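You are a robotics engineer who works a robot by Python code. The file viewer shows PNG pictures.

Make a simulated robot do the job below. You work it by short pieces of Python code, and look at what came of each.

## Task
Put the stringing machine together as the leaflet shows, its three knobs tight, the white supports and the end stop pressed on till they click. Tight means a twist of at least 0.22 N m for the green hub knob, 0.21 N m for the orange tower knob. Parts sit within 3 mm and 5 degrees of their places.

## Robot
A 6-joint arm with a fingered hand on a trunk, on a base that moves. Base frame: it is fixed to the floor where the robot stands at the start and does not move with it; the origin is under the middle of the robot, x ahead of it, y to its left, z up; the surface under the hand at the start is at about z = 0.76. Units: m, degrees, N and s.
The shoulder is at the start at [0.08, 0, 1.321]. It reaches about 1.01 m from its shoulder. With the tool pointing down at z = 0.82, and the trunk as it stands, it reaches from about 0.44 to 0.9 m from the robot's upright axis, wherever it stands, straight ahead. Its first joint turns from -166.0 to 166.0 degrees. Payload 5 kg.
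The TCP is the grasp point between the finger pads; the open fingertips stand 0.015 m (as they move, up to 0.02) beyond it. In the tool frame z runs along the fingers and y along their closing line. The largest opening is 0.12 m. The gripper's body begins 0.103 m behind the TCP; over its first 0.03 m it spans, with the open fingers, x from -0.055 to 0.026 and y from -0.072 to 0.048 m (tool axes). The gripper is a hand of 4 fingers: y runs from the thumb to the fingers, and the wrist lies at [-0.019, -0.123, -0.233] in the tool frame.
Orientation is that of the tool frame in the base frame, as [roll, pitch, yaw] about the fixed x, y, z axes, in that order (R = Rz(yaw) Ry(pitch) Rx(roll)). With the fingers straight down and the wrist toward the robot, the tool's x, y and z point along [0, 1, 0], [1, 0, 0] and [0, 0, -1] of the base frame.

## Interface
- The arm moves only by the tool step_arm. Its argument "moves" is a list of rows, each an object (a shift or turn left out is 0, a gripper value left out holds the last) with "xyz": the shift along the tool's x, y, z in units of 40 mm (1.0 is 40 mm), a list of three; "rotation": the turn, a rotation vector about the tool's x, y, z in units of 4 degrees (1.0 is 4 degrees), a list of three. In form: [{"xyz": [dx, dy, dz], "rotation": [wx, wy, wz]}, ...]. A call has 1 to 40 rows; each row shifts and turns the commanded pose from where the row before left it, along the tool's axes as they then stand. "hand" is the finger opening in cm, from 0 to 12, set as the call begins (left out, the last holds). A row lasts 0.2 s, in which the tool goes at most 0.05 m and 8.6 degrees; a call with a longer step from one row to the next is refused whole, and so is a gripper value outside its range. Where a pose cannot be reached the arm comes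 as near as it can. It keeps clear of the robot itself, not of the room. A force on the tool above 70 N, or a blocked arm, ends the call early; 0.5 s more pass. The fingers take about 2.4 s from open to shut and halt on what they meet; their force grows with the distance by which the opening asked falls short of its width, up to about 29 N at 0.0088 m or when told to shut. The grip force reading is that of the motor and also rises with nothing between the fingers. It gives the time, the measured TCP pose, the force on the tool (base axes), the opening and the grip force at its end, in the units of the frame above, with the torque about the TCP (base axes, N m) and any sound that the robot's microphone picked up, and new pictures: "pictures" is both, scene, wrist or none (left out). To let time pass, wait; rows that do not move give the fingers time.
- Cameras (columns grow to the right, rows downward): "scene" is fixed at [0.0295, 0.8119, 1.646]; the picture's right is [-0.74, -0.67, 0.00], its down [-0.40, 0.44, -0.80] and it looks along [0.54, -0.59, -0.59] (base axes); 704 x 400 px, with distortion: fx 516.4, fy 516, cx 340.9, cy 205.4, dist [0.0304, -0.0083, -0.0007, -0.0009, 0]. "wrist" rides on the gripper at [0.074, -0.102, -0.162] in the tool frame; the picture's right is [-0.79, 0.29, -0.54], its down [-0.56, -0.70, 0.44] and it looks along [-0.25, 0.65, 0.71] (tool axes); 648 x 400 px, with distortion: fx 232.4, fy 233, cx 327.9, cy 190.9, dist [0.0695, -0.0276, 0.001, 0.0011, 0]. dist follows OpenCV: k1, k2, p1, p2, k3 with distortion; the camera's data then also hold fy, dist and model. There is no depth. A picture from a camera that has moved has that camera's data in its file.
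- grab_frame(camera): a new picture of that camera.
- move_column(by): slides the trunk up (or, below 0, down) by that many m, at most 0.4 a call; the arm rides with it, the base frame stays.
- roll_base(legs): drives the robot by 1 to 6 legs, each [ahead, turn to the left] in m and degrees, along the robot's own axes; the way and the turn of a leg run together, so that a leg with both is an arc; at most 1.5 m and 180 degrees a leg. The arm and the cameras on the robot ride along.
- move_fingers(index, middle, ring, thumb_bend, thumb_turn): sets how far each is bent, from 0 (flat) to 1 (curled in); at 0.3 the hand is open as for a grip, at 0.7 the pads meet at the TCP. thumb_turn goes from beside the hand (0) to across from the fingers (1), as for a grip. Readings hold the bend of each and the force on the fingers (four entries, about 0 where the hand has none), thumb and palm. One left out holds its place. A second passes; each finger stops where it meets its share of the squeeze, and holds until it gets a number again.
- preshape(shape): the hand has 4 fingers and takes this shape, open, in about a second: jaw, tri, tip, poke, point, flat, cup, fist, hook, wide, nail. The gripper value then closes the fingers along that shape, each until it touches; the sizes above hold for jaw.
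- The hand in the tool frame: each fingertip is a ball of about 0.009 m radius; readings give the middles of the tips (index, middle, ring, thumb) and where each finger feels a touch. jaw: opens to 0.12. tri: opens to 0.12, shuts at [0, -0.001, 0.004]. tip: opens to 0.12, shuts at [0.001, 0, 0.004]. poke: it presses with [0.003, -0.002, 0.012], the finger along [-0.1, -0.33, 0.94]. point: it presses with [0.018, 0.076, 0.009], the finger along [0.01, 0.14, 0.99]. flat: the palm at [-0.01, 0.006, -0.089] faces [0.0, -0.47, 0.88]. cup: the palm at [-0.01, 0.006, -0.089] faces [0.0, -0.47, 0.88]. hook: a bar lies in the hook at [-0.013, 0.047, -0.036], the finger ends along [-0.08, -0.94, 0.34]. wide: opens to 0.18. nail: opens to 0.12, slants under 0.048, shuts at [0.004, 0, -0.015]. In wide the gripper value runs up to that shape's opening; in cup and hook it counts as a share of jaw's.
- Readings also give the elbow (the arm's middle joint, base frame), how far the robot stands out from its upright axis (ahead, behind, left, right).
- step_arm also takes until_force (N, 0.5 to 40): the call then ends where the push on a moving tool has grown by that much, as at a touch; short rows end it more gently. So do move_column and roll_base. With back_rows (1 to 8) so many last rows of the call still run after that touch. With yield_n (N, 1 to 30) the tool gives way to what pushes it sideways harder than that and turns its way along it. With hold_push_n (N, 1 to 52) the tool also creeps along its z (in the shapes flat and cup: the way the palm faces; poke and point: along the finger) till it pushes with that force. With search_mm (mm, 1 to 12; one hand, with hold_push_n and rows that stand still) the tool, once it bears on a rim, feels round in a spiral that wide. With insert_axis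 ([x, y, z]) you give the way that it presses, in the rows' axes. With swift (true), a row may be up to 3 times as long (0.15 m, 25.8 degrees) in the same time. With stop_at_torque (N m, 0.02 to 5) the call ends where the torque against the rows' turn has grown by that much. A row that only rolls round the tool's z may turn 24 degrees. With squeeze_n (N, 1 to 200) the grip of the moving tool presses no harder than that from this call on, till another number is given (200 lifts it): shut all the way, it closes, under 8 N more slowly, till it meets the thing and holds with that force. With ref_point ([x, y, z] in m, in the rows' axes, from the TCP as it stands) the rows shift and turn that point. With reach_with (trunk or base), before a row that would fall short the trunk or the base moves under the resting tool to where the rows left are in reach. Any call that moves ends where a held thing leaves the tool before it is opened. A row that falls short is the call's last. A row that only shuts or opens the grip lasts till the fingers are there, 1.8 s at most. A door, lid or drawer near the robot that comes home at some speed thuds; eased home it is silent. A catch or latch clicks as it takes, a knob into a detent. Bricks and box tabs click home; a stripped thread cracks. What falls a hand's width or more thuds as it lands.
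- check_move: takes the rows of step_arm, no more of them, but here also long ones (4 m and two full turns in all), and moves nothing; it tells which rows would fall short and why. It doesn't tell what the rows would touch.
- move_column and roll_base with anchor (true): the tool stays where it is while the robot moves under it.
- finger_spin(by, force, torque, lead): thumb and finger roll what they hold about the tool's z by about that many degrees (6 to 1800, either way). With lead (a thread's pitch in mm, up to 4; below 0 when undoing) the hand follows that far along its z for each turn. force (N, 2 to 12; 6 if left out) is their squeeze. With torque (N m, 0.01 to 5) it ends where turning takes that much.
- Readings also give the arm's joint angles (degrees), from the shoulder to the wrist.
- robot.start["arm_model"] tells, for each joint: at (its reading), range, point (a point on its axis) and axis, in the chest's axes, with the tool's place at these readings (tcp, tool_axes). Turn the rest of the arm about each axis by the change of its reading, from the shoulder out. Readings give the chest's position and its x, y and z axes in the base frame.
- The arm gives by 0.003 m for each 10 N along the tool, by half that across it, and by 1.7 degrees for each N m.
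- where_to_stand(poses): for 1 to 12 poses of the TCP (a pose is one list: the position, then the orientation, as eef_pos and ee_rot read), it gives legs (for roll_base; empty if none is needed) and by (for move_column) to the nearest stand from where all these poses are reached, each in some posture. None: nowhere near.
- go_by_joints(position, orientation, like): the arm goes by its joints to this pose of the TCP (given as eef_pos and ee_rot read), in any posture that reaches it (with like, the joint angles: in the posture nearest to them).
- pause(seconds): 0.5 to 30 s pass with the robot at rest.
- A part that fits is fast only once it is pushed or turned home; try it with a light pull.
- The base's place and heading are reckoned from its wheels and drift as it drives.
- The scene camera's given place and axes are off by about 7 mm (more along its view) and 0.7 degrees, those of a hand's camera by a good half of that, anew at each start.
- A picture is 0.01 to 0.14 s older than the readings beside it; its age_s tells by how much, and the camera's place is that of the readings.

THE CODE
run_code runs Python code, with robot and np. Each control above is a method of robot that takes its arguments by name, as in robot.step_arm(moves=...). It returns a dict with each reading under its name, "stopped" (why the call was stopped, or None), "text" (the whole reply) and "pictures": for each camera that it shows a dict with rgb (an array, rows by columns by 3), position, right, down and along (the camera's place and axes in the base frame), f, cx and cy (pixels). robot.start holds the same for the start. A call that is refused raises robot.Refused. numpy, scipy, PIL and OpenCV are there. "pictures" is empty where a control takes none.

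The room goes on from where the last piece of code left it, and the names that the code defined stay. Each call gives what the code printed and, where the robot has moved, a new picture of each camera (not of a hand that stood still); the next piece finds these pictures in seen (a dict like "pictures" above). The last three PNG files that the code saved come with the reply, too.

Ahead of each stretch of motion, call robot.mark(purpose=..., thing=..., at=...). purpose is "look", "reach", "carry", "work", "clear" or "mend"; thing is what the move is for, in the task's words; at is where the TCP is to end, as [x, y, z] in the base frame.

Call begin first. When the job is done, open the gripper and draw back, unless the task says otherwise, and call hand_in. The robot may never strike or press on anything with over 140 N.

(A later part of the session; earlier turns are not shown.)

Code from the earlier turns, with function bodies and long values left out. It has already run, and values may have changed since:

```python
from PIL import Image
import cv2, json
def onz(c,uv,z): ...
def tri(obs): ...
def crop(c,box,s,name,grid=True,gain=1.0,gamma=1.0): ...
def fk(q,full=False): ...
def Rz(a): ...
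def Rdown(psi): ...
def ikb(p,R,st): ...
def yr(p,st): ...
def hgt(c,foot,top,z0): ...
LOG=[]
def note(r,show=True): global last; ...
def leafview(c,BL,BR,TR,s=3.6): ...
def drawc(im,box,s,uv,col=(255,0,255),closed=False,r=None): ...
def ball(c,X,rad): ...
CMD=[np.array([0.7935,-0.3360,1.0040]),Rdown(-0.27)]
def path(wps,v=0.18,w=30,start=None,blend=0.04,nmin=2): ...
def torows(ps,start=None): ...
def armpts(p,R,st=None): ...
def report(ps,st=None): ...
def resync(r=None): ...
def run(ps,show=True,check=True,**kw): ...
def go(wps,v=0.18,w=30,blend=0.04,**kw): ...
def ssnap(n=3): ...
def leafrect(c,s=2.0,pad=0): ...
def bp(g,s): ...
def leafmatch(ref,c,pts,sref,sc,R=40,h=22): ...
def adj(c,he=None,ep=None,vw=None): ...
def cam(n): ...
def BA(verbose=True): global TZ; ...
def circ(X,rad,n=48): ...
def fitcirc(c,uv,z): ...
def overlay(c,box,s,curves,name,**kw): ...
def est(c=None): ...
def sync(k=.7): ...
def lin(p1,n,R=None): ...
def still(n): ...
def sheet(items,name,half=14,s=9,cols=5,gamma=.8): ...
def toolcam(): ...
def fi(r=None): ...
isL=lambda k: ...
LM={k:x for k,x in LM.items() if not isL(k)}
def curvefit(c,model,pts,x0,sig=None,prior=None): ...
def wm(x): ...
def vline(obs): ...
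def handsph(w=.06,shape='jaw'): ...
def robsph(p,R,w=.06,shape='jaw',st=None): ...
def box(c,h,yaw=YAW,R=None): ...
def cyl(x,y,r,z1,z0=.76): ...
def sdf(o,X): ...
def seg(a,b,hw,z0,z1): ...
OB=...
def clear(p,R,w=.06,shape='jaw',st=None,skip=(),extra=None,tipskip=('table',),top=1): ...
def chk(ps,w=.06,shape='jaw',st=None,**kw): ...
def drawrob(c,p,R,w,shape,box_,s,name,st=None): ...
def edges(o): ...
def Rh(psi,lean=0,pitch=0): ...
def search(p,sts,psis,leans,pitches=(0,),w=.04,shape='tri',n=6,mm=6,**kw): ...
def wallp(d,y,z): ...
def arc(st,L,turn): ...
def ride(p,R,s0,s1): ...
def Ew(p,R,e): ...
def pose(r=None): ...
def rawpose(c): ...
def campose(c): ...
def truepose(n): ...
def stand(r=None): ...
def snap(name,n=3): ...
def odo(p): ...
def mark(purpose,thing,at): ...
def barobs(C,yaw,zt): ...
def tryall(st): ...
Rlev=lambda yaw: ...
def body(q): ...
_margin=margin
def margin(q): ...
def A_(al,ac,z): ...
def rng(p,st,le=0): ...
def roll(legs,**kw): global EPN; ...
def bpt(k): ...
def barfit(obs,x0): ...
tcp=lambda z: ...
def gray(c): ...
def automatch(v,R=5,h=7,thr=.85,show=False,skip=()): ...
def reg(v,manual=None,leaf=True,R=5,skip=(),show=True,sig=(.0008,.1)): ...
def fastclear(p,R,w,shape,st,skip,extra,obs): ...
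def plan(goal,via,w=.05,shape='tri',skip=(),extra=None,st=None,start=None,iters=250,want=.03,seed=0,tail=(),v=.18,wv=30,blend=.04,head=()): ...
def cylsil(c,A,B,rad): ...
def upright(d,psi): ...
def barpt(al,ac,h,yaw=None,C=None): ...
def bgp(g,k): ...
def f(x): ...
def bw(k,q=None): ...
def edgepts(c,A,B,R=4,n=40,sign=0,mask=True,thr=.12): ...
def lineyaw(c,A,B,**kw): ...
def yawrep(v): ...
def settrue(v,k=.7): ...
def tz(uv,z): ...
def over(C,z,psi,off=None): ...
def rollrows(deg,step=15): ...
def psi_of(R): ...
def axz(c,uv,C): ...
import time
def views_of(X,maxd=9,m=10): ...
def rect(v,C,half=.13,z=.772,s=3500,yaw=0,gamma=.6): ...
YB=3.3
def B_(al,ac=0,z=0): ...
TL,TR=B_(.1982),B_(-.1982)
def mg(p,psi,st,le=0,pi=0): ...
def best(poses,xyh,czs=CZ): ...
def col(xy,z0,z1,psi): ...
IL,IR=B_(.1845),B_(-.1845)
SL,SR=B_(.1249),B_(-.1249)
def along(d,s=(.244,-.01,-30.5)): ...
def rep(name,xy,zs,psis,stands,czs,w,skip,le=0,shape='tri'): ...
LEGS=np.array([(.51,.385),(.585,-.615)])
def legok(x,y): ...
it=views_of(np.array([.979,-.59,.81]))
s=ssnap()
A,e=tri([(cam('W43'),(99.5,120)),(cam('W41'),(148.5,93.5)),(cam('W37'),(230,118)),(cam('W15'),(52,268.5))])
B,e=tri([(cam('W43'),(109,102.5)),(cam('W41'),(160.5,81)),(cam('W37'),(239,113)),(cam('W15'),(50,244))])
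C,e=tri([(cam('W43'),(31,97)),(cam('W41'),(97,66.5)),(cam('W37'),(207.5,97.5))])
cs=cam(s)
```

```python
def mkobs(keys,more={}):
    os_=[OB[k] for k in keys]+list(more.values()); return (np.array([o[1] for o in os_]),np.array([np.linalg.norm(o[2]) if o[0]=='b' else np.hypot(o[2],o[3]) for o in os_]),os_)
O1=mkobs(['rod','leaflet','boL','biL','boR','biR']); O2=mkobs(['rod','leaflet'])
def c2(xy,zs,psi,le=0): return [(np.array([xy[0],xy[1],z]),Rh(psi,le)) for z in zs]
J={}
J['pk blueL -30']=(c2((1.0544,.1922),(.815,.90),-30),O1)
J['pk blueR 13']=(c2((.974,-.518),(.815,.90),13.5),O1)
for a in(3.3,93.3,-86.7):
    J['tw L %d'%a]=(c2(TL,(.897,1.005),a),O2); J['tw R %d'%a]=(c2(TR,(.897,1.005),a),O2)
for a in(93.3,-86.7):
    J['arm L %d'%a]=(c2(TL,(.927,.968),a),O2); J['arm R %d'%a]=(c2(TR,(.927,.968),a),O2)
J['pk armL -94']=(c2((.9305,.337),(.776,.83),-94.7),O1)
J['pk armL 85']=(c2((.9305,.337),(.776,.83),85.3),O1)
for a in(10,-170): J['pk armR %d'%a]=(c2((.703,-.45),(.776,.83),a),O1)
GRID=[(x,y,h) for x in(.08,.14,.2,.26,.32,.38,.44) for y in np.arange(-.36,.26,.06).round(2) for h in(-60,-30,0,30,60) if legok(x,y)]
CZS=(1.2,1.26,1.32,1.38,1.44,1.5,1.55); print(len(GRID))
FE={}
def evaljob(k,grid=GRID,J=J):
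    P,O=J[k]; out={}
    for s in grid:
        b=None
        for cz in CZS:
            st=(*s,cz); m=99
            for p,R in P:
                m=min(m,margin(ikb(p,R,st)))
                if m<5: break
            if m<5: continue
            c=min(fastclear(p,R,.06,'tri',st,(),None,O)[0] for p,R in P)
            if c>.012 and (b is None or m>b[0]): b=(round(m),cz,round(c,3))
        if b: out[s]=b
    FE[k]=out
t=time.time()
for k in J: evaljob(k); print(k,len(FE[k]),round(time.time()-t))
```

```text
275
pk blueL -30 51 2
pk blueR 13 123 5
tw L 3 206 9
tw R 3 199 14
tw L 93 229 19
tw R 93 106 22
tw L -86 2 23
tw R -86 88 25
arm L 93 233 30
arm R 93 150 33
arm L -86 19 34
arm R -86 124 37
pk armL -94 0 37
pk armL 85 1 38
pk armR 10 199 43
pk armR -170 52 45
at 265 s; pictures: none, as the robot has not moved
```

```python
print(FE['pk armL 85']); print(FE['arm L -86']); print(FE['pk blueL -30'])
for s in [(.33,0,20),(.40,-.02,45),(.45,-.03,45),(.3,.05,30)]:
    for psi in(-94.7,-85,-75,-62.7):
        for cz in(1.32,1.38,1.44):
            r=[clear([.9305,.337,z],Rh(psi),.07,'tri',(*s,cz),skip=('armL1','armL2')) for z in(.776,.80,.83)]
            if r[0][1]>4: print(s,psi,cz,[(round(m),c) for c,m in r])
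```

```text
{(0.14, np.float64(0.24), 0): (8, 1.2, 0.017)}
{(0.08, np.float64(0.06), 0): (7, 1.55, 0.05), (0.08, np.float64(0.06), 30): (7, 1.55, 0.05), (0.08, np.float64(0.06), 60): (10, 1.55, 0.05), (0.08, np.float64(0.12), -30): (7, 1.55, 0.05), (0.08, np.float64(0.12), 30): (6, 1.55, 0.05), (0.08, np.float64(0.12), 60): (9, 1.55, 0.05), (0.08, np.float64(0.18), -60): (8, 1.55, 0.05), (0.08, np.float64(0.18), -30): (6, 1.55, 0.05), (0.08, np.float64(0.18), 30): (7, 1.55, 0.05), (0.08, np.float64(0.18), 60): (10, 1.55, 0.05), (0.08, np.float64(0.24), -60): (9, 1.55, 0.05), (0.08, np.float64(0.24), -30): (6, 1.55, 0.05), (0.08, np.float64(0.24), 0): (6, 1.55, 0.05), (0.08, np.float64(0.24), 30): (9, 1.55, 0.05), (0.08, np.float64(0.24), 60): (13, 1.55, 0.05), (0.14, np.float64(-0.06), 30): (6, 1.55, 0.05), (0.14, np.float64(-0.06), 60): (7, 1.55, 0.05), (0.14, np.float64(0.18), 60): (5, 1.55, 0.05), (0.14, np.float64(0.24), 60): (8, 1.55, 0.05)}
{(0.14, np.float64(0.12), 0): (10, 1.2, 0.024), (0.14, np.float64(0.18), 0): (17, 1.2, 0.032), (0.14, np.float64(0.18), 30): (9, 1.2, 0.037), (0.14, np.float64(0.24), -30): (8, 1.2, 0.035), (0.14, np.float64(0.24), 0): (18, 1.2, 0.038), (0.14, np.float64(0.24), 30): (7, 1.2, 0.043), (0.2, np.float64(0.0), 60): (19, 1.2, 0.014), (0.2, np.float64(0.06), 0): (19, 1.32, 0.016), (0.2, np.float64(0.06), 30): (30, 1.26, 0.017), (0.2, np.float64(0.06), 60): (26, 1.2, 0.023), (0.2, np.float64(0.12), -30): (28, 1.26, 0.014), (0.2, np.float64(0.12), 0): (31, 1.26, 0.02), (0.2, np.float64(0.12), 30): (33, 1.26, 0.027), (0.2, np.float64(0.12), 60): (29, 1.2, 0.032), (0.26, np.float64(-0.06), 0): (8, 1.38, 0.012), (0.26, np.float64(0.0), -30): (6, 1.38, 0.016), (0.26, np.float64(0.0), 30): (27, 1.38, 0.012), (0.26, np.float64(0.0), 60): (30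, 1.32, 0.013), (0.26, np.float64(0.06), 0): (16, 1.44, 0.027), (0.26, np.float64(0.06), 30): (34, 1.38, 0.019), (0.26, np.float64(0.06), 60): (35, 1.32, 0.022), (0.32, np.float64(-0.12), 30): (8, 1.44, 0.018), (0.32, np.float64(-0.06), 60): (18, 1.44, 0.019), (0.32, np.float64(0.0), 0): (12, 1.5, 0.029), (0.32, np.float64(0.0), 30): (16, 1.5, 0.031), (0.32, np.float64(0.0), 60): (28, 1.44, 0.021), (0.38, np.float64(-0.18), 0): (8, 1.44, 0.012), (0.38, np.float64(-0.12), 30): (16, 1.5, 0.019), (0.38, np.float64(-0.12), 60): (8, 1.5, 0.029), (0.38, np.float64(-0.06), -30): (7, 1.5, 0.026), (0.38, np.float64(-0.06), 30): (7, 1.55, 0.036), (0.38, np.float64(-0.06), 60): (25, 1.5, 0.02), (0.38, np.float64(0.0), -30): (27, 1.5, 0.013), (0.38, np.float64(0.0), 0): (19, 1.55, 0.03), (0.38, np.float64(0.0), 30): (39, 1.5, 0.014), (0.38, np.float64(0.0), 60): (33, 1.5, 0.023), (0.44, np.float64(-0.18), 0): (10, 1.5, 0.021), (0.44, np.float64(-0.18), 60): (20, 1.5, 0.013), (0.44, np.float64(-0.12), -30): (15, 1.5, 0.016), (0.44, np.float64(-0.12), 0): (9, 1.55, 0.03), (0.44, np.float64(-0.12), 30): (20, 1.55, 0.024), (0.44, np.float64(-0.12), 60): (15, 1.55, 0.029), (0.44, np.float64(-0.06), -30): (13, 1.55, 0.029), (0.44, np.float64(-0.06), 0): (28, 1.55, 0.017), (0.44, np.float64(-0.06), 30): (33, 1.55, 0.017), (0.44, np.float64(-0.06), 60): (29, 1.55, 0.024), (0.44, np.float64(0.0), -60): (6, 1.55, 0.033), (0.44, np.float64(0.0), -30): (29, 1.55, 0.018), (0.44, np.float64(0.0), 0): (39, 1.55, 0.014), (0.44, np.float64(0.0), 30): (41, 1.55, 0.018), (0.44, np.float64(0.0), 60): (37, 1.55, 0.026)}
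(0.33, 0, 20) -94.7 1.32 [(8, (0.057, 'table', 'curl')), (2, (0.073, 'wall', 'cam')), (-3, (0.073, 'wall', 'cam'))]
(0.33, 0, 20) -85 1.32 [(7, (0.057, 'table', 'curl')), (3, (0.067, 'biL', 'fore')), (-2, (0.074, 'biL', 'fore'))]
(0.33, 0, 20) -75 1.32 [(8, (0.043, 'biL', 'fore')), (4, (0.048, 'biL', 'fore')), (0, (0.056, 'biL', 'fore'))]
(0.33, 0, 20) -75 1.38 [(17, (0.057, 'table', 'curl')), (14, (0.081, 'table', 'curl')), (9, (0.097, 'block', 'tip'))]
(0.33, 0, 20) -62.7 1.32 [(11, (0.024, 'biL', 'fore')), (8, (0.033, 'biL', 'fore')), (4, (0.043, 'biL', 'fore'))]
(0.33, 0, 20) -62.7 1.38 [(20, (0.057, 'table', 'curl')), (16, (0.07, 'biL', 'fore')), (12, (0.08, 'biL', 'fore'))]
(0.33, 0, 20) -62.7 1.44 [(6, (0.057, 'table', 'curl')), (19, (0.081, 'table', 'curl')), (21, (0.098, 'block', 'tip'))]
(0.4, -0.02, 45) -94.7 1.38 [(7, (0.057, 'table', 'curl')), (2, (0.073, 'wall', 'cam')), (-3, (0.073, 'wall', 'cam'))]
(0.4, -0.02, 45) -85 1.38 [(8, (0.057, 'table', 'curl')), (4, (0.081, 'table', 'curl')), (-1, (0.087, 'biL', 'fore'))]
(0.4, -0.02, 45) -75 1.38 [(10, (0.057, 'table', 'curl')), (6, (0.067, 'biL', 'fore')), (2, (0.074, 'biL', 'fore'))]
(0.4, -0.02, 45) -75 1.44 [(20, (0.057, 'table', 'curl')), (16, (0.081, 'table', 'curl')), (10, (0.097, 'block', 'tip'))]
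(0.4, -0.02, 45) -62.7 1.32 [(5, (0.011, 'biL', 'fore')), (2, (0.019, 'biL', 'fore')), (-1, (0.026, 'biL', 'fore'))]
(0.4, -0.02, 45) -62.7 1.38 [(13, (0.044, 'biL', 'fore')), (10, (0.052, 'biL', 'fore')), (6, (0.063, 'biL', 'fore'))]
(0.4, -0.02, 45) -62.7 1.44 [(23, (0.057, 'table', 'curl')), (19, (0.081, 'table', 'curl')), (14, (0.098, 'block', 'tip'))]
(0.45, -0.03, 45) -94.7 1.44 [(14, (0.057, 'table', 'curl')), (7, (0.073, 'wall', 'cam')), (1, (0.073, 'wall', 'cam'))]
(0.45, -0.03, 45) -85 1.44 [(13, (0.057, 'table', 'curl')), (8, (0.081, 'table', 'curl')), (3, (0.091, 'wall', 'cam'))]
(0.45, -0.03, 45) -75 1.38 [(4, (0.056, 'biL', 'fore')), (1, (0.061, 'biL', 'fore')), (-3, (0.068, 'biL', 'fore'))]
(0.45, -0.03, 45) -75 1.44 [(14, (0.057, 'table', 'curl')), (10, (0.081, 'table', 'curl')), (5, (0.097, 'block', 'tip'))]
(0.45, -0.03, 45) -62.7 1.38 [(8, (0.042, 'biL', 'fore')), (5, (0.049, 'biL', 'fore')), (1, (0.06, 'biL', 'fore'))]
(0.45, -0.03, 45) -62.7 1.44 [(17, (0.057, 'table', 'curl')), (14, (0.081, 'table', 'curl')), (9, (0.094, 'biL', 'fore'))]
(0.3, 0.05, 30) -94.7 1.32 [(8, (0.057, 'table', 'curl')), (3, (0.073, 'wall', 'cam')), (-2, (0.072, 'biL', 'upper'))]
(0.3, 0.05, 30) -85 1.32 [(8, (0.05, 'biL', 'fore')), (4, (0.054, 'biL', 'fore')), (0, (0.06, 'biL', 'upper'))]
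(0.3, 0.05, 30) -85 1.38 [(8, (0.057, 'table', 'curl')), (15, (0.081, 'table', 'curl')), (9, (0.091, 'wall', 'cam'))]
(0.3, 0.05, 30) -75 1.32 [(10, (0.031, 'biL', 'fore')), (7, (0.037, 'biL', 'fore')), (3, (0.046, 'biL', 'fore'))]
(0.3, 0.05, 30) -75 1.38 [(20, (0.057, 'table', 'curl')), (15, (0.081, 'table', 'curl')), (11, (0.09, 'biL', 'fore'))]
(0.3, 0.05, 30) -62.7 1.32 [(14, (0.015, 'biL', 'fore')), (11, (0.025, 'biL', 'fore')), (7, (0.033, 'biL', 'fore'))]
(0.3, 0.05, 30) -62.7 1.38 [(23, (0.054, 'biL', 'fore')), (19, (0.062, 'biL', 'fore')), (15, (0.072, 'biL', 'fore'))]
(0.3, 0.05, 30) -62.7 1.44 [(16, (0.057, 'table', 'curl')), (25, (0.081, 'table', 'curl')), (23, (0.098, 'block', 'tip'))]
at 265 s; pictures: none, as the robot has not moved
```

```python
def margin(q):
    if q is None: return -99
    return min(_margin(q),(body(q)+.013)*300,(q[2]-14))
TWR={'twL':box([TL[0],TL[1],.89],[.02,.027,.052],YB),'twR':box([TR[0],TR[1],.89],[.02,.027,.052],YB)}
def tip(side,ac): return B_(side*.1465,ac*.1)
WINGS={'wing%d%d'%(s_,a):seg(B_(s_*.195),tip(s_,a),.016,.91,.94) for s_ in(1,-1) for a in(1,-1)}
O5=mkobs(['rod','leaflet'],TWR); O6=mkobs(['rod','leaflet'],{**TWR,**WINGS}); O9=mkobs(['leaflet'],{**TWR,**WINGS}); O0=mkobs(['leaflet'])
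HD=np.array([.7072,-.2274])
J={}
def addj(k,xy,zs,psis,O,les=(0,)): J[k]=([c2(xy,zs,a,le) for a in psis for le in les],O)
addj('pk blueL',(1.0544,.1922),(.815,.88),[-30],O5)
addj('pk blueR',(.974,-.518),(.815,.88),[13.5],O5)
for a in(3.3,93.3,-86.7):
    addj('tw L %d'%a,TL,(.897,1.005),[a],O2); addj('tw R %d'%a,TR,(.897,1.005),[a],O2)
for a in(93.3,-86.7):
    addj('arm L %d'%a,TL,(.927,.968),[a],O2); addj('arm R %d'%a,TR,(.927,.968),[a],O2)
addj('pk armL -94',(.9305,.337),(.776,.80),[-94.7],O5); addj('pk armL 85',(.9305,.337),(.776,.81),[85.3],O5)
for a in(10,-170): addj('pk armR %d'%a,(.703,-.45),(.776,.82),[a],O6)
ANY=[0,-30,30,-60,60,-90,90,120,-120]
addj('pk or1',(.8162,-.3044),(.777,.83),ANY,O6); addj('pk or2',(.532,.116),(.777,.83),ANY,O6)
for n,X in(('L',IL),('R',IR)):
    J['kn '+n]=([c2(X,(.94,.985),a)+c2(X,(.94,),a-60) for a in(90,60,30,0,-30)],O2)
addj('pk clampL',(.527,.242),(.83,.88),[70,-110],O6); addj('pk clampR',(.979,-.587),(.83,.88),[-59],O6)
addj('cl L',SL,(.912,.97),[3.3],O2); addj('cl R',SR,(.912,.97),[3.3],O2)
for k,X in(('wB',(.8136,-.4284)),('wR',(.614,-.606)),('wBL',(.9733,.1716)),('wFL',(.515,.375))): addj('pk '+k,X,(.79,.85),ANY,O6)
for s_,n in((1,'L'),(-1,'R')):
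    for a,m in((1,'B'),(-1,'F')): addj('su '+n+m,tip(s_,a),(.952,.99),ANY,O2)
addj('pk red 28',(.5944,-.3576),(.835,.90),[28],O6); addj('pk red 118',(.5944,-.3576),(.835,.90),[118],O6)
addj('red -86',HD,(.872,.92),[-86.7],O6); addj('red 3',HD,(.872,.92),[3.3],O6)
addj('pk rod',(.848,.142),(1.02,1.07),ANY,O9); addj('rod',HD,(1.11,1.16),ANY,O0)
addj('pk teal',(.527,.18),(.78,.84),ANY,O9); addj('teal',HD,(1.13,1.18),ANY,O0)
CZS=np.arange(1.2,1.561,.04).round(2)
def evaljob(k,grid=None):
    PP,O=J[k]; out={}
    for s in grid or GRID:
        cand=[]
        for i,P in enumerate(PP):
            for cz in CZS:
                st=(*s,cz); m=99
                for p,R in P:
                    m=min(m,margin(ikb(p,R,st)))
                    if m<5: break
                if m>=5: cand.append((m,i,cz))
        for m,i,cz in sorted(cand,reverse=True)[:25]:
            c=min(fastclear(p,R,.055,'tri',(*s,cz),(),None,O)[0] for p,R in PP[i])
            if c>.012: out[s]=(round(m),float(cz),round(c,3),round(psi_of(PP[i][0][1]))); break
    FE[k]=out
GRID=[(x,float(y),h) for x,y,h in GRID]; FE={}
t=time.time()
for k in list(J)[:16]: evaljob(k); print(k,len(FE[k]),round(time.time()-t))
```

```text
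pk blueL 57 3
pk blueR 124 5
tw L 3 207 9
tw R 3 199 13
tw L 93 230 18
tw R 93 117 21
tw L -86 6 23
tw R -86 95 27
arm L 93 233 32
arm R 93 162 36
arm L -86 24 38
arm R -86 132 42
pk armL -94 6 42
pk armL 85 1 45
pk armR 10 200 49
pk armR -170 76 51
at 265 s; pictures: none, as the robot has not moved
```

```python
t=time.time()
for k in list(J)[16:28]: evaljob(k); print(k,len(FE[k]),round(time.time()-t))
```

```text
pk or1 201 40
pk or2 255 76
kn L 222 98
kn R 213 124
pk clampL 0 136
pk clampR 128 138
cl L 220 143
cl R 202 148
pk wB 241 177
pk wR 215 206
pk wBL 60 236
pk wFL 217 269
at 265 s; pictures: none, as the robot has not moved
```

```python
t=time.time()
for k in list(J)[28:]: evaljob(k); print(k,len(FE[k]),round(time.time()-t))
```

```text
su LB 246 27
su LF 240 53
su RB 270 79
su RF 237 101
pk red 28 178 105
pk red 118 10 106
red -86 216 110
red 3 217 114
pk rod 265 138
rod 191 159
pk teal 251 185
teal 178 207
at 265 s; pictures: none, as the robot has not moved
```

```python
addj('pk clampL',(.527,.242),(.83,.88),[70],O6,les=(-25,-35)); evaljob('pk clampL'); print(len(FE['pk clampL']))
addj('cl R lean',SR,(.912,.97),[3.3],O2,les=(-25,)); evaljob('cl R lean')
import itertools
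ST=GRID+[(.244,-.01,-30.5)]
for k in J:
    old=FE[k]; evaljob(k,[ST[-1]]); old.update(FE[k]); FE[k]=old
def wrap(a): return (a+180)%360-180
def tcost(a,b):
    d=np.array(b[:2])-a[:2]; L=np.linalg.norm(d)
    if L<1e-6: return 0 if a[2]==b[2] else 2+abs(a[2]-b[2])/30
    h=np.degrees(np.arctan2(d[1],d[0])); return 3+L/.1+min(abs(wrap(hh-a[2]))+abs(wrap(b[2]-hh)) for hh in(h,h+180))/30
TM=np.array([[tcost(a,b) for b in ST] for a in ST])
def pen(k): return np.array([max(0,12-FE[k][s][0])*.25 if s in FE[k] else 1e6 for s in ST])
PEN={k:pen(k) for k in FE}
def viterbi(state,seq):
    c,paths=state
    for k in seq:
        M=c[:,None]+TM; j=M.argmin(0); c=M.min(0)+PEN[k]; paths=[paths[j[i]]+[(k,i)] for i in range(len(ST))]
    return c,paths
def merge(states):
    C=np.array([s[0] for s in states]); j=C.argmin(0); return C.min(0),[states[j[i]][1][i] for i in range(len(ST))]
def both(a,b): return [a+b,b+a]
V5=both(['pk blueL','tw R 3'],['pk blueR','tw L 93'])+both(['pk blueL','tw L 3'],['pk blueR','tw R 93'])+both(['pk blueL','tw L 3'],['pk blueR','tw R -86'])
AL={'L':[['pk armL -94','arm L -86'],['pk armL 85','arm L 93']],'R':[['pk armL -94','arm R 93'],['pk armL 85','arm R -86']]}
AR={'L':[['pk armR 10','arm L -86'],['pk armR -170','arm L 93']],'R':[['pk armR 10','arm R 93'],['pk armR -170','arm R -86']]}
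V6=[v for A_s,B_s in('LR','RL') for a in AL[A_s] for b in AR[B_s] for v in both(a,b)]
V7=[v for A_s,B_s in('LR','RL') for v in both(['pk or1','kn '+A_s],['pk or2','kn '+B_s])]
V8a=both(['pk clampL','cl R lean'],['pk clampR','cl L'])
V8b=[sum([['pk '+w,'su '+d] for w,d in p],[]) for p in itertools.permutations([('wB','RB'),('wR','RF'),('wBL','LB'),('wFL','LF')])]
V9=[['pk red 28','red -86','pk rod','rod'],['pk red 118','red 3','pk rod','rod']]
c=np.full(len(ST),1e6); c[-1]=0; state=(c,[[] for _ in ST])
for V in(V5,V6,V7,V8a,V8b,V9,[['pk clampR','teal','pk teal','teal']]): state=merge([viterbi(state,v) for v in V]); print(state[0].min().round(1))
for k,i in state[1][state[0].argmin()]: print('%-14s'%k,ST[i],FE[k][ST[i]])
print(FE['pk armL -94'])
```

```text
160
7.0
17.6
17.6
18.5
21.5
21.8
24.3
pk blueL       (0.38, 0.0, 60) (43, 1.48, 0.017, -30)
tw R 3         (0.38, 0.0, 60) (18, 1.56, 0.05, 3)
pk blueR       (0.38, 0.0, 30) (10, 1.2, 0.05, 13)
tw L 93        (0.38, 0.0, 30) (14, 1.56, 0.05, 93)
pk armR -170   (0.38, 0.0, 30) (11, 1.44, 0.05, -170)
arm L 93       (0.38, 0.0, 30) (17, 1.48, 0.05, 93)
pk armL -94    (0.38, 0.0, 30) (7, 1.4, 0.05, -95)
arm R 93       (0.2, -0.12, 0) (7, 1.56, 0.05, 93)
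pk or1         (0.2, -0.12, 0) (31, 1.48, 0.016, -90)
kn L           (0.2, -0.12, 0) (39, 1.56, 0.05, 60)
pk or2         (0.2, -0.12, 0) (28, 1.56, 0.021, 120)
kn R           (0.2, -0.12, 0) (20, 1.48, 0.05, 30)
pk clampL      (0.2, -0.12, 0) (12, 1.28, 0.013, 70)
cl R lean      (0.2, -0.12, 0) (20, 1.48, 0.05, 3)
pk clampR      (0.2, -0.12, 0) (22, 1.2, 0.05, -59)
cl L           (0.2, -0.12, 0) (33, 1.56, 0.05, 3)
pk wB          (0.2, -0.12, 0) (52, 1.44, 0.05, -30)
su RB          (0.2, -0.12, 0) (42, 1.56, 0.05, 0)
pk wR          (0.2, -0.12, 0) (43, 1.52, 0.05, -90)
su RF          (0.2, -0.12, 0) (11, 1.48, 0.05, 60)
pk wBL         (0.2, -0.12, 0) (7, 1.2, 0.023, -60)
su LB          (0.2, -0.12, 0) (49, 1.56, 0.05, 30)
pk wFL         (0.2, -0.12, 0) (26, 1.32, 0.032, 60)
su LF          (0.2, -0.12, 0) (32, 1.56, 0.05, 90)
pk red 28      (0.2, -0.12, 0) (21, 1.52, 0.05, 28)
red -86        (0.2, -0.12, 0) (21, 1.56, 0.05, -87)
pk rod         (0.2, -0.12, 0) (37, 1.56, 0.05, 30)
rod            (0.2, -0.12, 0) (11, 1.56, 0.05, -30)
pk clampR      (0.2, -0.12, 0) (22, 1.2, 0.05, -59)
teal           (0.2, -0.12, 0) (7, 1.56, 0.05, 0)
pk teal        (0.2, -0.12, 0) (32, 1.56, 0.017, 120)
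teal           (0.2, -0.12, 0) (7, 1.56, 0.05, 0)
{(0.38, 0.0, 30): (7, 1.4, 0.05, -95), (0.38, 0.0, 60): (10, 1.4, 0.05, -95), (0.44, -0.06, 60): (6, 1.4, 0.05, -95), (0.44, 0.0, 0): (8, 1.44, 0.05, -95), (0.44, 0.0, 30): (5, 1.44, 0.05, -95), (0.44, 0.0, 60): (7, 1.44, 0.05, -95)}
at 265 s; pictures: none, as the robot has not moved
```

```python
s=ssnap(); cs=cam(s)
def boxlines(st,x0,x1,y0,y1,z0,z1):
    Rb=Rz(st[2]); P=lambda x,y,z:Rb@[x,y,0]+[st[0],st[1],z]; L=[]
    for x,y in((x0,y0),(x0,y1),(x1,y1),(x1,y0)): L.append(np.linspace(P(x,y,z0),P(x,y,z1),12))
    for z in(z0,z1): L.append(np.array([P(x0,y0,z),P(x0,y1,z),P(x1,y1,z),P(x1,y0,z),P(x0,y0,z)]))
    return L
overlay(cs,(352,0,704,400),2.4,boxlines(stand(),-.25,-.05,-.1,.1,.76,1.1),'a.png',gamma=.6)
overlay(cam('S0'),(352,0,704,400),2.4,boxlines((0,0,0),-.25,-.05,-.1,.1,.76,1.1),'b.png',gamma=.6)
print(robot.start['stands out'],[ (l['t'],l['stands out']) for l in LOG[::12]])
```

```text
[0.626, 0.296, 0.338, 0.338] [(3.9, [0.625, 0.296, 0.338, 0.338]), (23.8, [0.723, 0.296, 0.338, 0.419]), (42.9, [0.722, 0.296, 0.338, 0.421]), (60.6, [0.721, 0.296, 0.338, 0.432]), (84.0, [0.5, 0.296, 0.338, 0.338]), (116.3, [0.822, 0.296, 0.338, 0.338]), (146.4, [0.392, 0.296, 0.389, 0.338]), (176.7, [0.515, 0.296, 0.338, 0.338]), (260.4, [0.413, 0.296, 0.392, 0.338])]
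at 265 s; pictures: a.png, b.png
```

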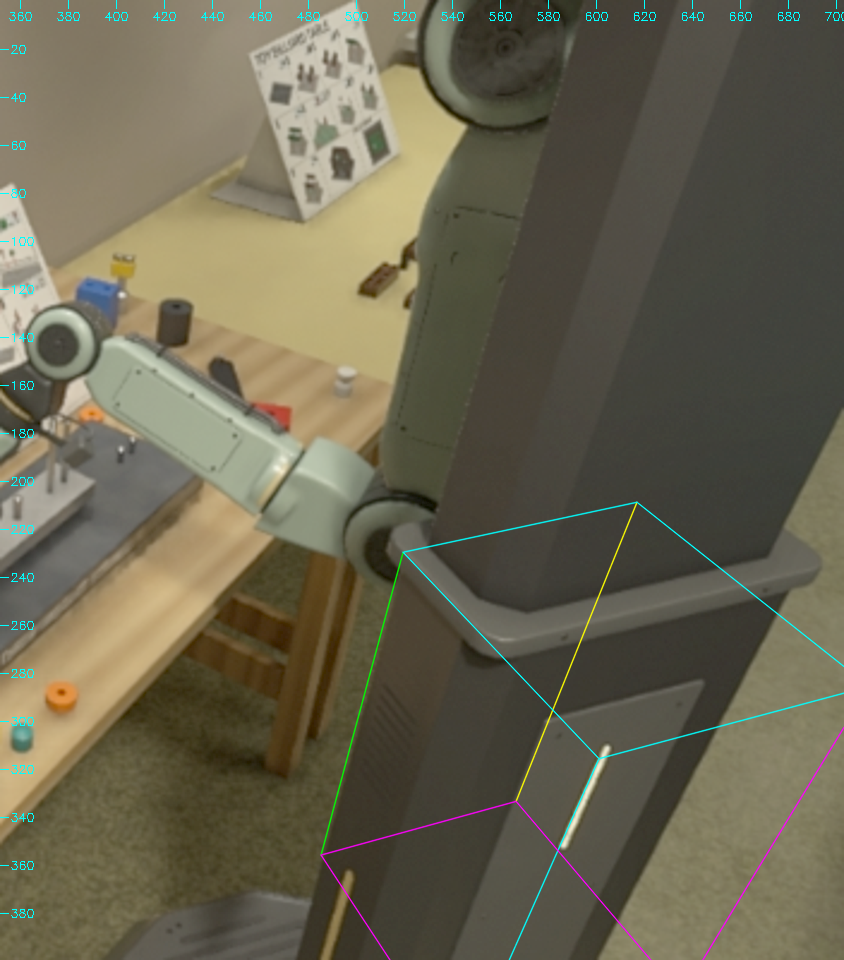

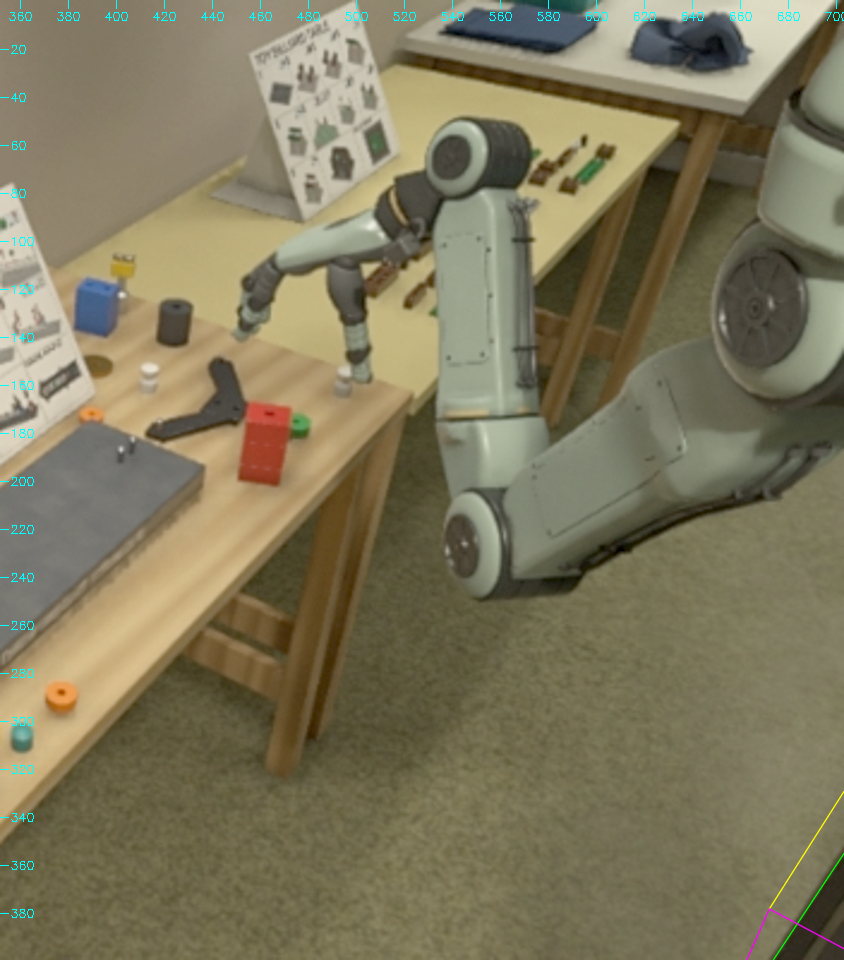

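```python
st=stand()
def rect2(v,z,C=(.35,0),half=.55,s=600):
    im=rect(v,C,half=half,z=z,s=s,gamma=.5); im[:22]=0; im[:,:32]=0; n=im.shape[0]
    P=lambda X:(int(n/2-(X[1]-C[1])*s),int(n/2-(X[0]-C[0])*s))
    Rb=Rz(st[2]); Q=[Rb@[x,y,0]+[st[0],st[1],0] for x,y in((-.296,-.338),(-.296,.338),(.296,.338),(.296,-.338))]
    cv2.polylines(im,[np.array([P(q) for q in Q])],True,(0,255,255)); cv2.circle(im,P(st),int(.36*s),(255,255,0))
    for L in LEGS: cv2.drawMarker(im,P(L),(255,0,0),0,15,1)
    return im
Image.fromarray(np.hstack([rect2('W35',.2),rect2('W37',.2)])).save('a.png')
Image.fromarray(np.hstack([rect2(cs,.2),rect2(cs,0.)])).save('b.png')
```

```text
at 265 s; pictures: a.png, b.png
```

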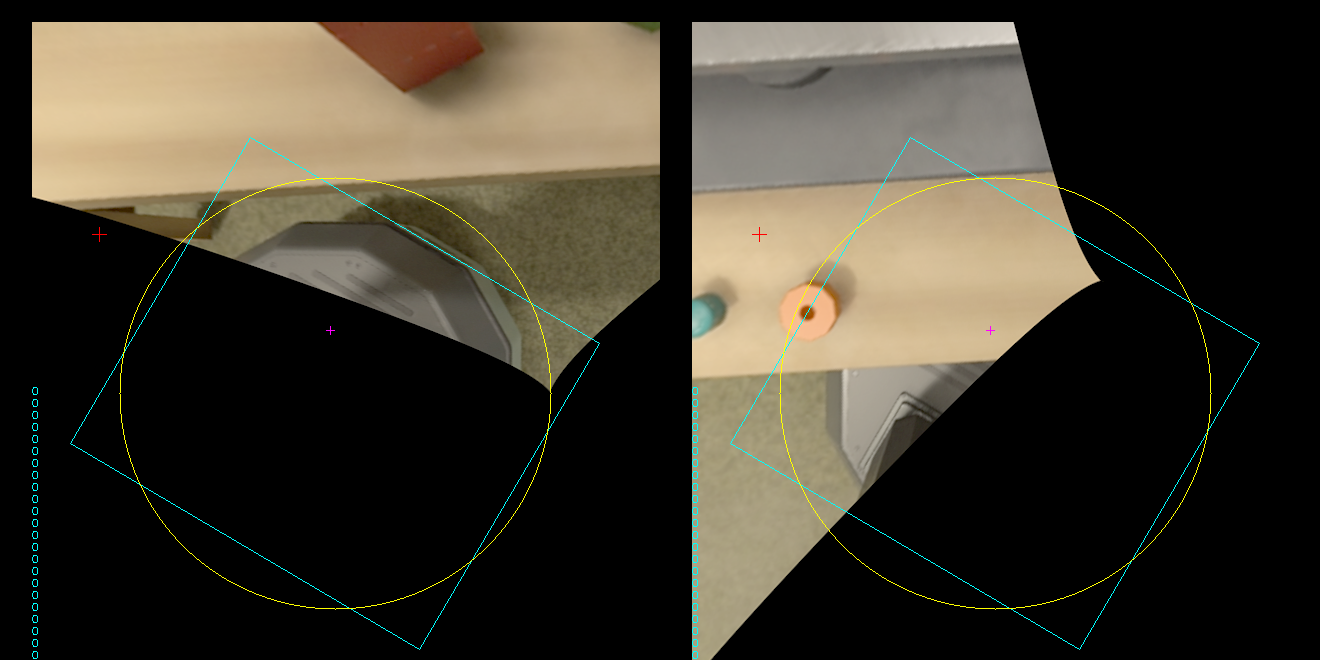

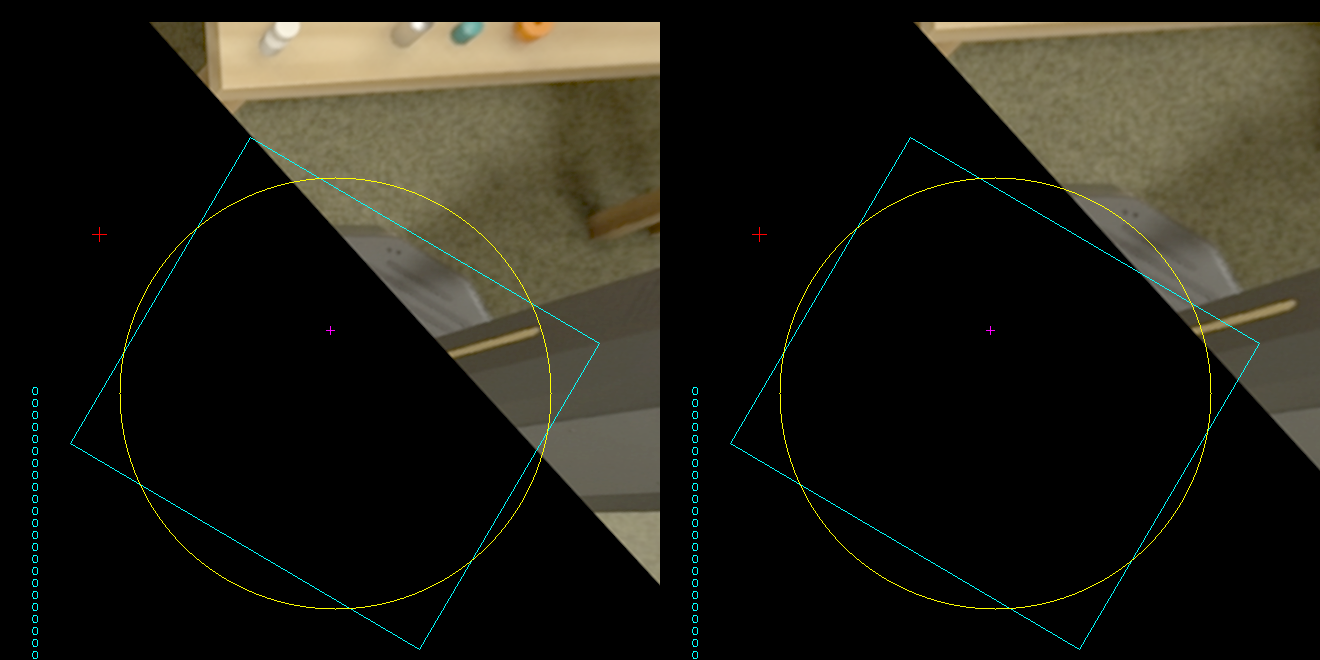

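```python
LEGS=np.array([(.515,.363),(.58,-.59)])
def colclear(s):
    Rb=Rz(s[2]); Q=[Rb@[x,y,0]+[s[0],s[1],0] for x,y in((-.05,-.11),(-.05,.11),(-.22,-.11),(-.22,.11))]
    return min(.50-.063*(q[1]+.1)-q[0] for q in Q)
def legclear(s):
    o=[]
    for L in LEGS:
        d=L-s[:2]; a=abs(wrap(np.degrees(np.arctan2(d[1],d[0]))-s[2])); o.append(np.linalg.norm(d)-(.35 if 65<a<115 else .31))
    return min(o)
def jm(k,s,czs=np.arange(1.16,1.561,.02),cl=.012,O=None):
    PP,O_=J[k]; cand=[]
    for i,P in enumerate(PP):
        for cz in czs:
            m=min(margin(ikb(p,R,(*s,cz))) for p,R in P); cand.append((m,i,cz))
    cand.sort(reverse=True)
    for m,i,cz in cand[:30]:
        if m<0: return (round(m),round(float(cz),2),0)
        c=min(fastclear(p,R,.055,'tri',(*s,cz),(),None,O or O_)[0] for p,R in PP[i])
        if c>cl: return (round(m),round(float(cz),2),round(c*1e3))
    return (-1,0,0)
KA=['pk blueL','tw R 3','tw L 3','pk blueR','tw L 93','pk armR -170','arm L 93','pk armL -94']
print(KA)
for s in [(x,y,h) for x in(.36,.40,.44) for y in(-.06,-.02,.02) for h in(15,35,55)]:
    if colclear(s)>.035 and legclear(s)>.02: print(s,'%.2f %.2f'%(colclear(s),legclear(s)),' '.join('%3d@%.2f'%jm(k,s)[:2] for k in KA))
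```

```text
['pk blueL', 'tw R 3', 'tw L 3', 'pk blueR', 'tw L 93', 'pk armR -170', 'arm L 93', 'pk armL -94']
(0.36, -0.06, 15) 0.16 0.14  26@1.50 -18@1.34  16@1.56  28@1.30  24@1.56  16@1.52  25@1.50  -1@1.28
(0.36, -0.06, 35) 0.12 0.14  26@1.50  -7@1.42  17@1.56  17@1.16  27@1.56  14@1.50  29@1.54   0@1.30
(0.36, -0.06, 55) 0.08 0.14  29@1.48  10@1.56  20@1.56 -21@1.20  24@1.56  -1@1.38  25@1.54   2@1.30
(0.36, -0.02, 15) 0.16 0.10  34@1.50 -12@1.38  10@1.48  24@1.22  18@1.56  13@1.48  20@1.50   3@1.34
(0.36, -0.02, 35) 0.12 0.10  34@1.50   1@1.56   9@1.48  14@1.16  22@1.56  14@1.46  23@1.52   6@1.36
(0.36, -0.02, 55) 0.08 0.10  41@1.46  15@1.56  12@1.48 -99@1.56  18@1.56  -6@1.34  18@1.52   6@1.36
(0.36, 0.02, 15) 0.16 0.07  39@1.50  -5@1.42   5@1.44  10@1.16  14@1.50  14@1.46  17@1.48   5@1.38
(0.36, 0.02, 35) 0.12 0.07  44@1.48   8@1.56   3@1.42 -99@1.56  14@1.56  13@1.42  16@1.50   9@1.40
(0.36, 0.02, 55) 0.08 0.07  44@1.46  17@1.56   5@1.44 -99@1.56  12@1.56 -12@1.30  14@1.50   8@1.40
(0.4, -0.06, 15) 0.12 0.13  34@1.52 -23@1.34  13@1.56  30@1.36  16@1.48  18@1.54  20@1.46   1@1.34
(0.4, -0.06, 35) 0.08 0.13  34@1.52  -4@1.54  12@1.56  12@1.16  19@1.50  18@1.52  22@1.48   4@1.36
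(0.4, -0.06, 55) 0.04 0.13  37@1.50  12@1.56  14@1.56 -24@1.26  17@1.50  -3@1.38  20@1.48   5@1.36
(0.4, -0.02, 15) 0.12 0.09  34@1.54 -13@1.40   8@1.50  26@1.30  11@1.46  18@1.52  15@1.44   5@1.40
(0.4, -0.02, 35) 0.08 0.09  40@1.52   7@1.56   5@1.46   9@1.26  13@1.48  15@1.48  16@1.46   6@1.40
(0.4, -0.02, 55) 0.04 0.09  43@1.50  15@1.56   5@1.46 -30@1.18  10@1.48  -8@1.36  14@1.46   7@1.40
(0.4, 0.02, 15) 0.12 0.05  45@1.52  -4@1.56   3@1.46  22@1.20   6@1.44  17@1.48  10@1.44   8@1.44
(0.4, 0.02, 35) 0.08 0.05  45@1.52  13@1.56  -1@1.42 -99@1.56   7@1.46  14@1.44  10@1.44  10@1.44
(0.4, 0.02, 55) 0.04 0.05  46@1.50  18@1.56  -2@1.42 -99@1.56   5@1.46 -14@1.32   7@1.46  12@1.44
(0.44, -0.06, 15) 0.08 0.12  32@1.56 -21@1.38  12@1.56  31@1.40  11@1.44  22@1.56  14@1.44   2@1.38
(0.44, -0.06, 35) 0.04 0.12  40@1.54   8@1.56   9@1.56   8@1.34  11@1.46  15@1.54  14@1.44   4@1.40
(0.44, -0.02, 15) 0.08 0.08  39@1.56  -4@1.52   7@1.56  27@1.34   5@1.42  21@1.54   9@1.42   6@1.44
(0.44, -0.02, 35) 0.04 0.08  45@1.54  10@1.56   2@1.48   4@1.30   5@1.44  12@1.52   9@1.44   8@1.44
(0.44, 0.02, 15) 0.08 0.04  45@1.54   5@1.54   3@1.48  23@1.28   0@1.40  19@1.50   3@1.40   9@1.46
(0.44, 0.02, 35) 0.04 0.04  47@1.54  13@1.56  -4@1.42   0@1.22   1@1.42  10@1.42   5@1.42  12@1.48
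at 265 s; pictures: none, as the robot has not moved
```

```python
def body(q):
    _,_,pts,ax=fk(q,True); e=pts[2]; o=[]
    for s in(-1,1):
        P=e+s*.055*ax[2]; dy=max(abs(P[1])-.12,0); dx=P[0]+.05
        o.append((np.hypot(max(dx,0),dy) if dy>0 else dx)-.05)
    return min(o)
def testrel(p,R,st2,via=()):
    s=stand(); T=lambda p,R:(Rz(s[2]-st2[2])@(np.array(p)-[st2[0],st2[1],st2[3]])+[s[0],s[1],s[3]],Rz(s[2]-st2[2])@R)
    ps=path([T(*x) for x in via]+[T(p,R)],v=.25,w=45); rows=torows(ps)
    if len(rows)>40: ps=ps[::-1][::2][::-1]; rows=torows(ps)
    return robot.check_move(moves=rows)['text'][:300], [round(margin(ikb(a,b,s))) for a,b in ps]
CMD[0],CMD[1]=est()
A=(.40,-.02,45)
print(KA); 
for s in [(.40,-.02,35),(.40,-.02,45),(.38,0,45),(.38,-.02,50),(.39,.01,45)]: print(s,'%.2f %.2f'%(colclear(s),legclear(s)),' '.join('%3d@%.2f'%jm(k,s)[:2] for k in KA))
print(testrel([.974,-.518,.815],Rh(13.5),(*A,1.28),via=[([.9,0,.815],Rh(45))]))
print(testrel([*TR[:2],1.005],Rh(3.3),(*A,1.56),via=[([.8,.1,1.005],Rh(45))]))
print(testrel([*TR[:2],.897],Rh(3.3),(*A,1.56),via=[([.8,.1,1.005],Rh(45))]))
```

```text
['pk blueL', 'tw R 3', 'tw L 3', 'pk blueR', 'tw L 93', 'pk armR -170', 'arm L 93', 'pk armL -94']
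(0.4, -0.02, 35) 0.08 0.09  40@1.52  11@1.56   5@1.46  23@1.22  13@1.48  15@1.48  16@1.46   6@1.40
(0.4, -0.02, 45) 0.06 0.09  39@1.52  13@1.56   5@1.46  21@1.16  11@1.48  14@1.48  15@1.46   6@1.40
(0.38, 0, 45) 0.08 0.08  43@1.48  14@1.56   4@1.44 -99@1.56  11@1.50  14@1.44  14@1.48   8@1.40
(0.38, -0.02, 50) 0.07 0.10  38@1.50  15@1.56   8@1.46   1@1.16  14@1.50  12@1.44  17@1.48   7@1.38
(0.39, 0.01, 45) 0.07 0.06  45@1.50  16@1.56   1@1.42 -99@1.56   8@1.48  14@1.44  12@1.46   9@1.42
("would fall short: row 4, 5, 6, 7, 8, 9, 10 (row 4: the arm would meet the robot's body; short by 0.049 m and 6.0 degrees; the last pose is in reach with the trunk moved by -0.05 m; with reach_with the robot looks for a place from which the rows are in reach)\nfingertips at the last pose, as now bent ", [12, 7, 0, -7, -12, -13, -15, -12, -6, 1, 7, 7, 7, 8, 9, 9, 9, 10, 11, 12, 15, 18, 22, 27, 24, -99, -99])
("would fall short: row 3, 4, 5, 6, 7, 8, 9, 10, 11, 12, 13, 14, 15, 16, 17, 18 (row 3: the arm would meet the robot's body; short by 0.007 m and 1.0 degrees; another posture of the arm reaches the last pose; with reach_with the robot looks for a place from which the rows are in reach)\nfingertips at t", [11, 6, -2, -10, -16, -18, -21, -20, -15, -9, -2, 1, 0, -1, 3, 10, 14, 13])
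("would fall short: row 3, 4, 5, 6, 7, 8, 9, 10, 11, 12, 13, 14, 15, 16, 17, 18 (row 3: the arm would meet the robot's body; short by 0.007 m and 1.0 degrees; another posture of the arm reaches the last pose; with reach_with the robot looks for a place from which the rows are in reach)\nfingertips at t", [11, 6, -2, -10, -16, -18, -21, -20, -15, -9, -2, 1, -1, -1, 2, 10, 16, 18])
at 265 s; pictures: scene, wrist
```

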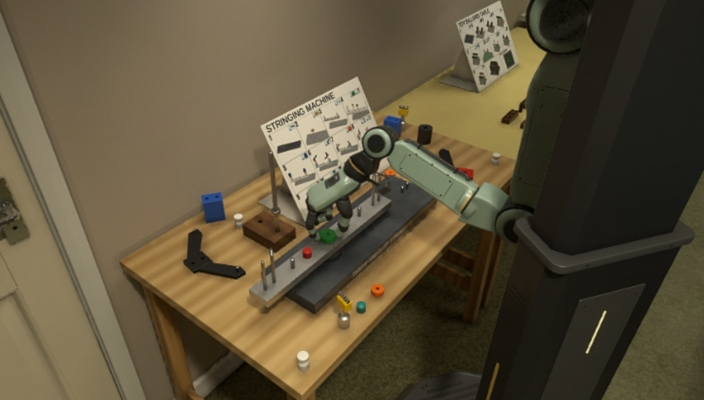

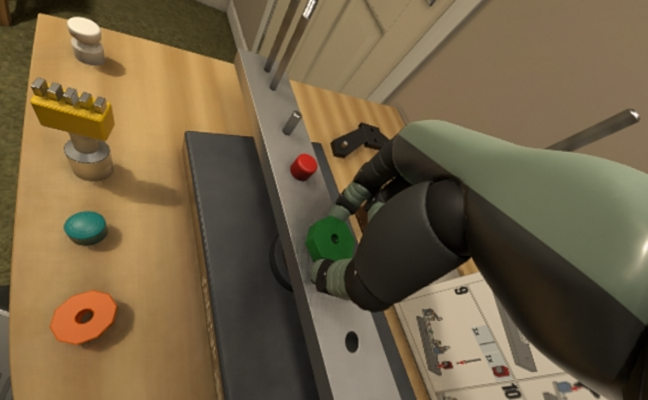

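```python
def fkw(q,st):
    p,R=fk(q)[:2]; Rb=Rz(st[2]); return Rb@p+[st[0],st[1],st[3]],Rb@R
def testq(p,R,st2,qv=(0,25,90,0,-70,0)):
    s=stand(); q0=ikb(CMD[0],CMD[1],s); q1=ikb(p,R,st2); qv=np.array(qv,float)
    Q=list(np.linspace(q0,qv,9)[1:])+list(np.linspace(qv,q1,15)[1:]); ps=[fkw(q,s) for q in Q]
    return q1.round(),robot.check_move(moves=torows(ps))['text'][:200], [round(margin(q)) for q in Q]
A=(.40,-.02,38)
for p,psi,cz in(([.974,-.518,.815],13.5,1.22),([*TR[:2],1.005],3.3,1.56),([*TR[:2],.897],3.3,1.56),([*TL[:2],1.005],93.3,1.48),([*TL[:2],.897],93.3,1.48),([.703,-.45,.776],-170,1.48),([.9305,.337,.776],-94.7,1.40)):
    print(testq(p,Rh(psi),(*A,cz)), clear(p,Rh(psi),.06,'tri',(*A,cz),top=4)[0])
```

```text
(array([ 94.,  60.,  36.,  35., -83., -70.]), 'every row is in reach\nfingertips at the last pose, as now bent (base frame): [[0.0, -0.741, 1.014], [-0.026, -0.723, 1.088], [-0.045, -0.734, 1.096], [-0.032, -0.699, 1.016]]', [21, 30, 38, 40, 41, 42, 44, 45, 44, 43, 42, 41, 40, 39, 39, 38, 37, 36, 33, 29, 26, 22]) [(0.0, 'blueR', 'tip'), (0.017, 'clampR', 'curl'), (0.041, 'weight', 'thumb'), (0.096, 'table', 'curl')]
(array([ 88., -29., 134.,  29., -82., -51.]), 'every row is in reach\nfingertips at the last pose, as now bent (base frame): [[0.309, -0.328, 0.862], [0.286, -0.306, 0.936], [0.266, -0.313, 0.944], [0.285, -0.281, 0.864]]', [21, 30, 38, 40, 41, 42, 44, 45, 44, 43, 42, 42, 40, 30, 22, 15, 9, 5, 3, 3, 6, 13]) [(0.062, 'biR', 'tip'), (0.078, 'boR', 'tip'), (0.14, 'bsR', 'tip'), (0.149, 'bar', 'tip')]
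(array([ 88., -29., 116.,  32., -66., -60.]), 'every row is in reach\nfingertips at the last pose, as now bent (base frame): [[0.309, -0.328, 0.754], [0.286, -0.306, 0.828], [0.265, -0.313, 0.836], [0.284, -0.281, 0.756]]', [21, 30, 38, 40, 41, 42, 44, 45, 45, 46, 46, 46, 40, 30, 22, 15, 9, 5, 3, 3, 6, 13]) [(0.024, 'boR', 'curl'), (0.025, 'biR', 'tip'), (0.042, 'bar', 'tip'), (0.062, 'bsR', 'tip')]
(array([   3.,   -6.,  132.,   31., -102.,  -45.]), 'every row is in reach\nfingertips at the last pose, as now bent (base frame): [[0.682, -0.13, 0.941], [0.661, -0.153, 1.015], [0.668, -0.173, 1.023], [0.635, -0.154, 0.943]]', [21, 30, 38, 40, 41, 42, 44, 45, 43, 40, 38, 36, 34, 31, 29, 27, 24, 22, 20, 18, 15, 13]) [(0.057, 'biL', 'tip'), (0.073, 'boL', 'tip'), (0.126, 'bsL', 'tip'), (0.148, 'bar', 'tip')]
(array([  3., -12., 118.,  31., -85., -55.]), 'every row is in reach\nfingertips at the last pose, as now bent (base frame): [[0.682, -0.13, 0.833], [0.661, -0.153, 0.907], [0.668, -0.174, 0.915], [0.635, -0.155, 0.835]]', [21, 30, 38, 40, 41, 42, 44, 45, 44, 43, 42, 41, 40, 39, 37, 36, 35, 34, 30, 25, 19, 13]) [(0.012, 'biL', 'tip'), (0.012, 'boL', 'tip'), (0.027, 'bsL', 'tip'), (0.041, 'bar', 'tip')]
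(array([ 89.,  34.,  35., -32., -89., 125.]), 'every row is in reach\nfingertips at the last pose, as now bent (base frame): [[-0.063, -0.422, 0.714], [-0.038, -0.44, 0.788], [-0.018, -0.431, 0.796], [-0.033, -0.466, 0.716]]', [21, 30, 38, 40, 41, 42, 44, 45, 44, 42, 41, 39, 38, 37, 35, 34, 33, 31, 30, 28, 25, 21]) [(0.004, 'armR1', 'tip'), (0.004, 'armR2', 'tip'), (0.039, 'wB', 'thumb'), (0.044, 'red', 'curl')]
(array([  -5.,   44.,   31.,  -24., -103.,  139.]), 'every row is in reach\nfingertips at the last pose, as now bent (base frame): [[0.743, -0.383, 0.792], [0.767, -0.363, 0.866], [0.763, -0.341, 0.874], [0.793, -0.365, 0.794]]', [21, 30, 38, 40, 41, 42, 44, 45, 43, 40, 38, 36, 33, 31, 29, 26, 24, 22, 19, 17, 15, 12]) [(-0.01, 'armL2', 'tip'), (-0.008, 'armL1', 'tip'), (0.057, 'table', 'curl'), (0.073, 'wall', 'cam')]
at 265 s; pictures: scene, wrist
```

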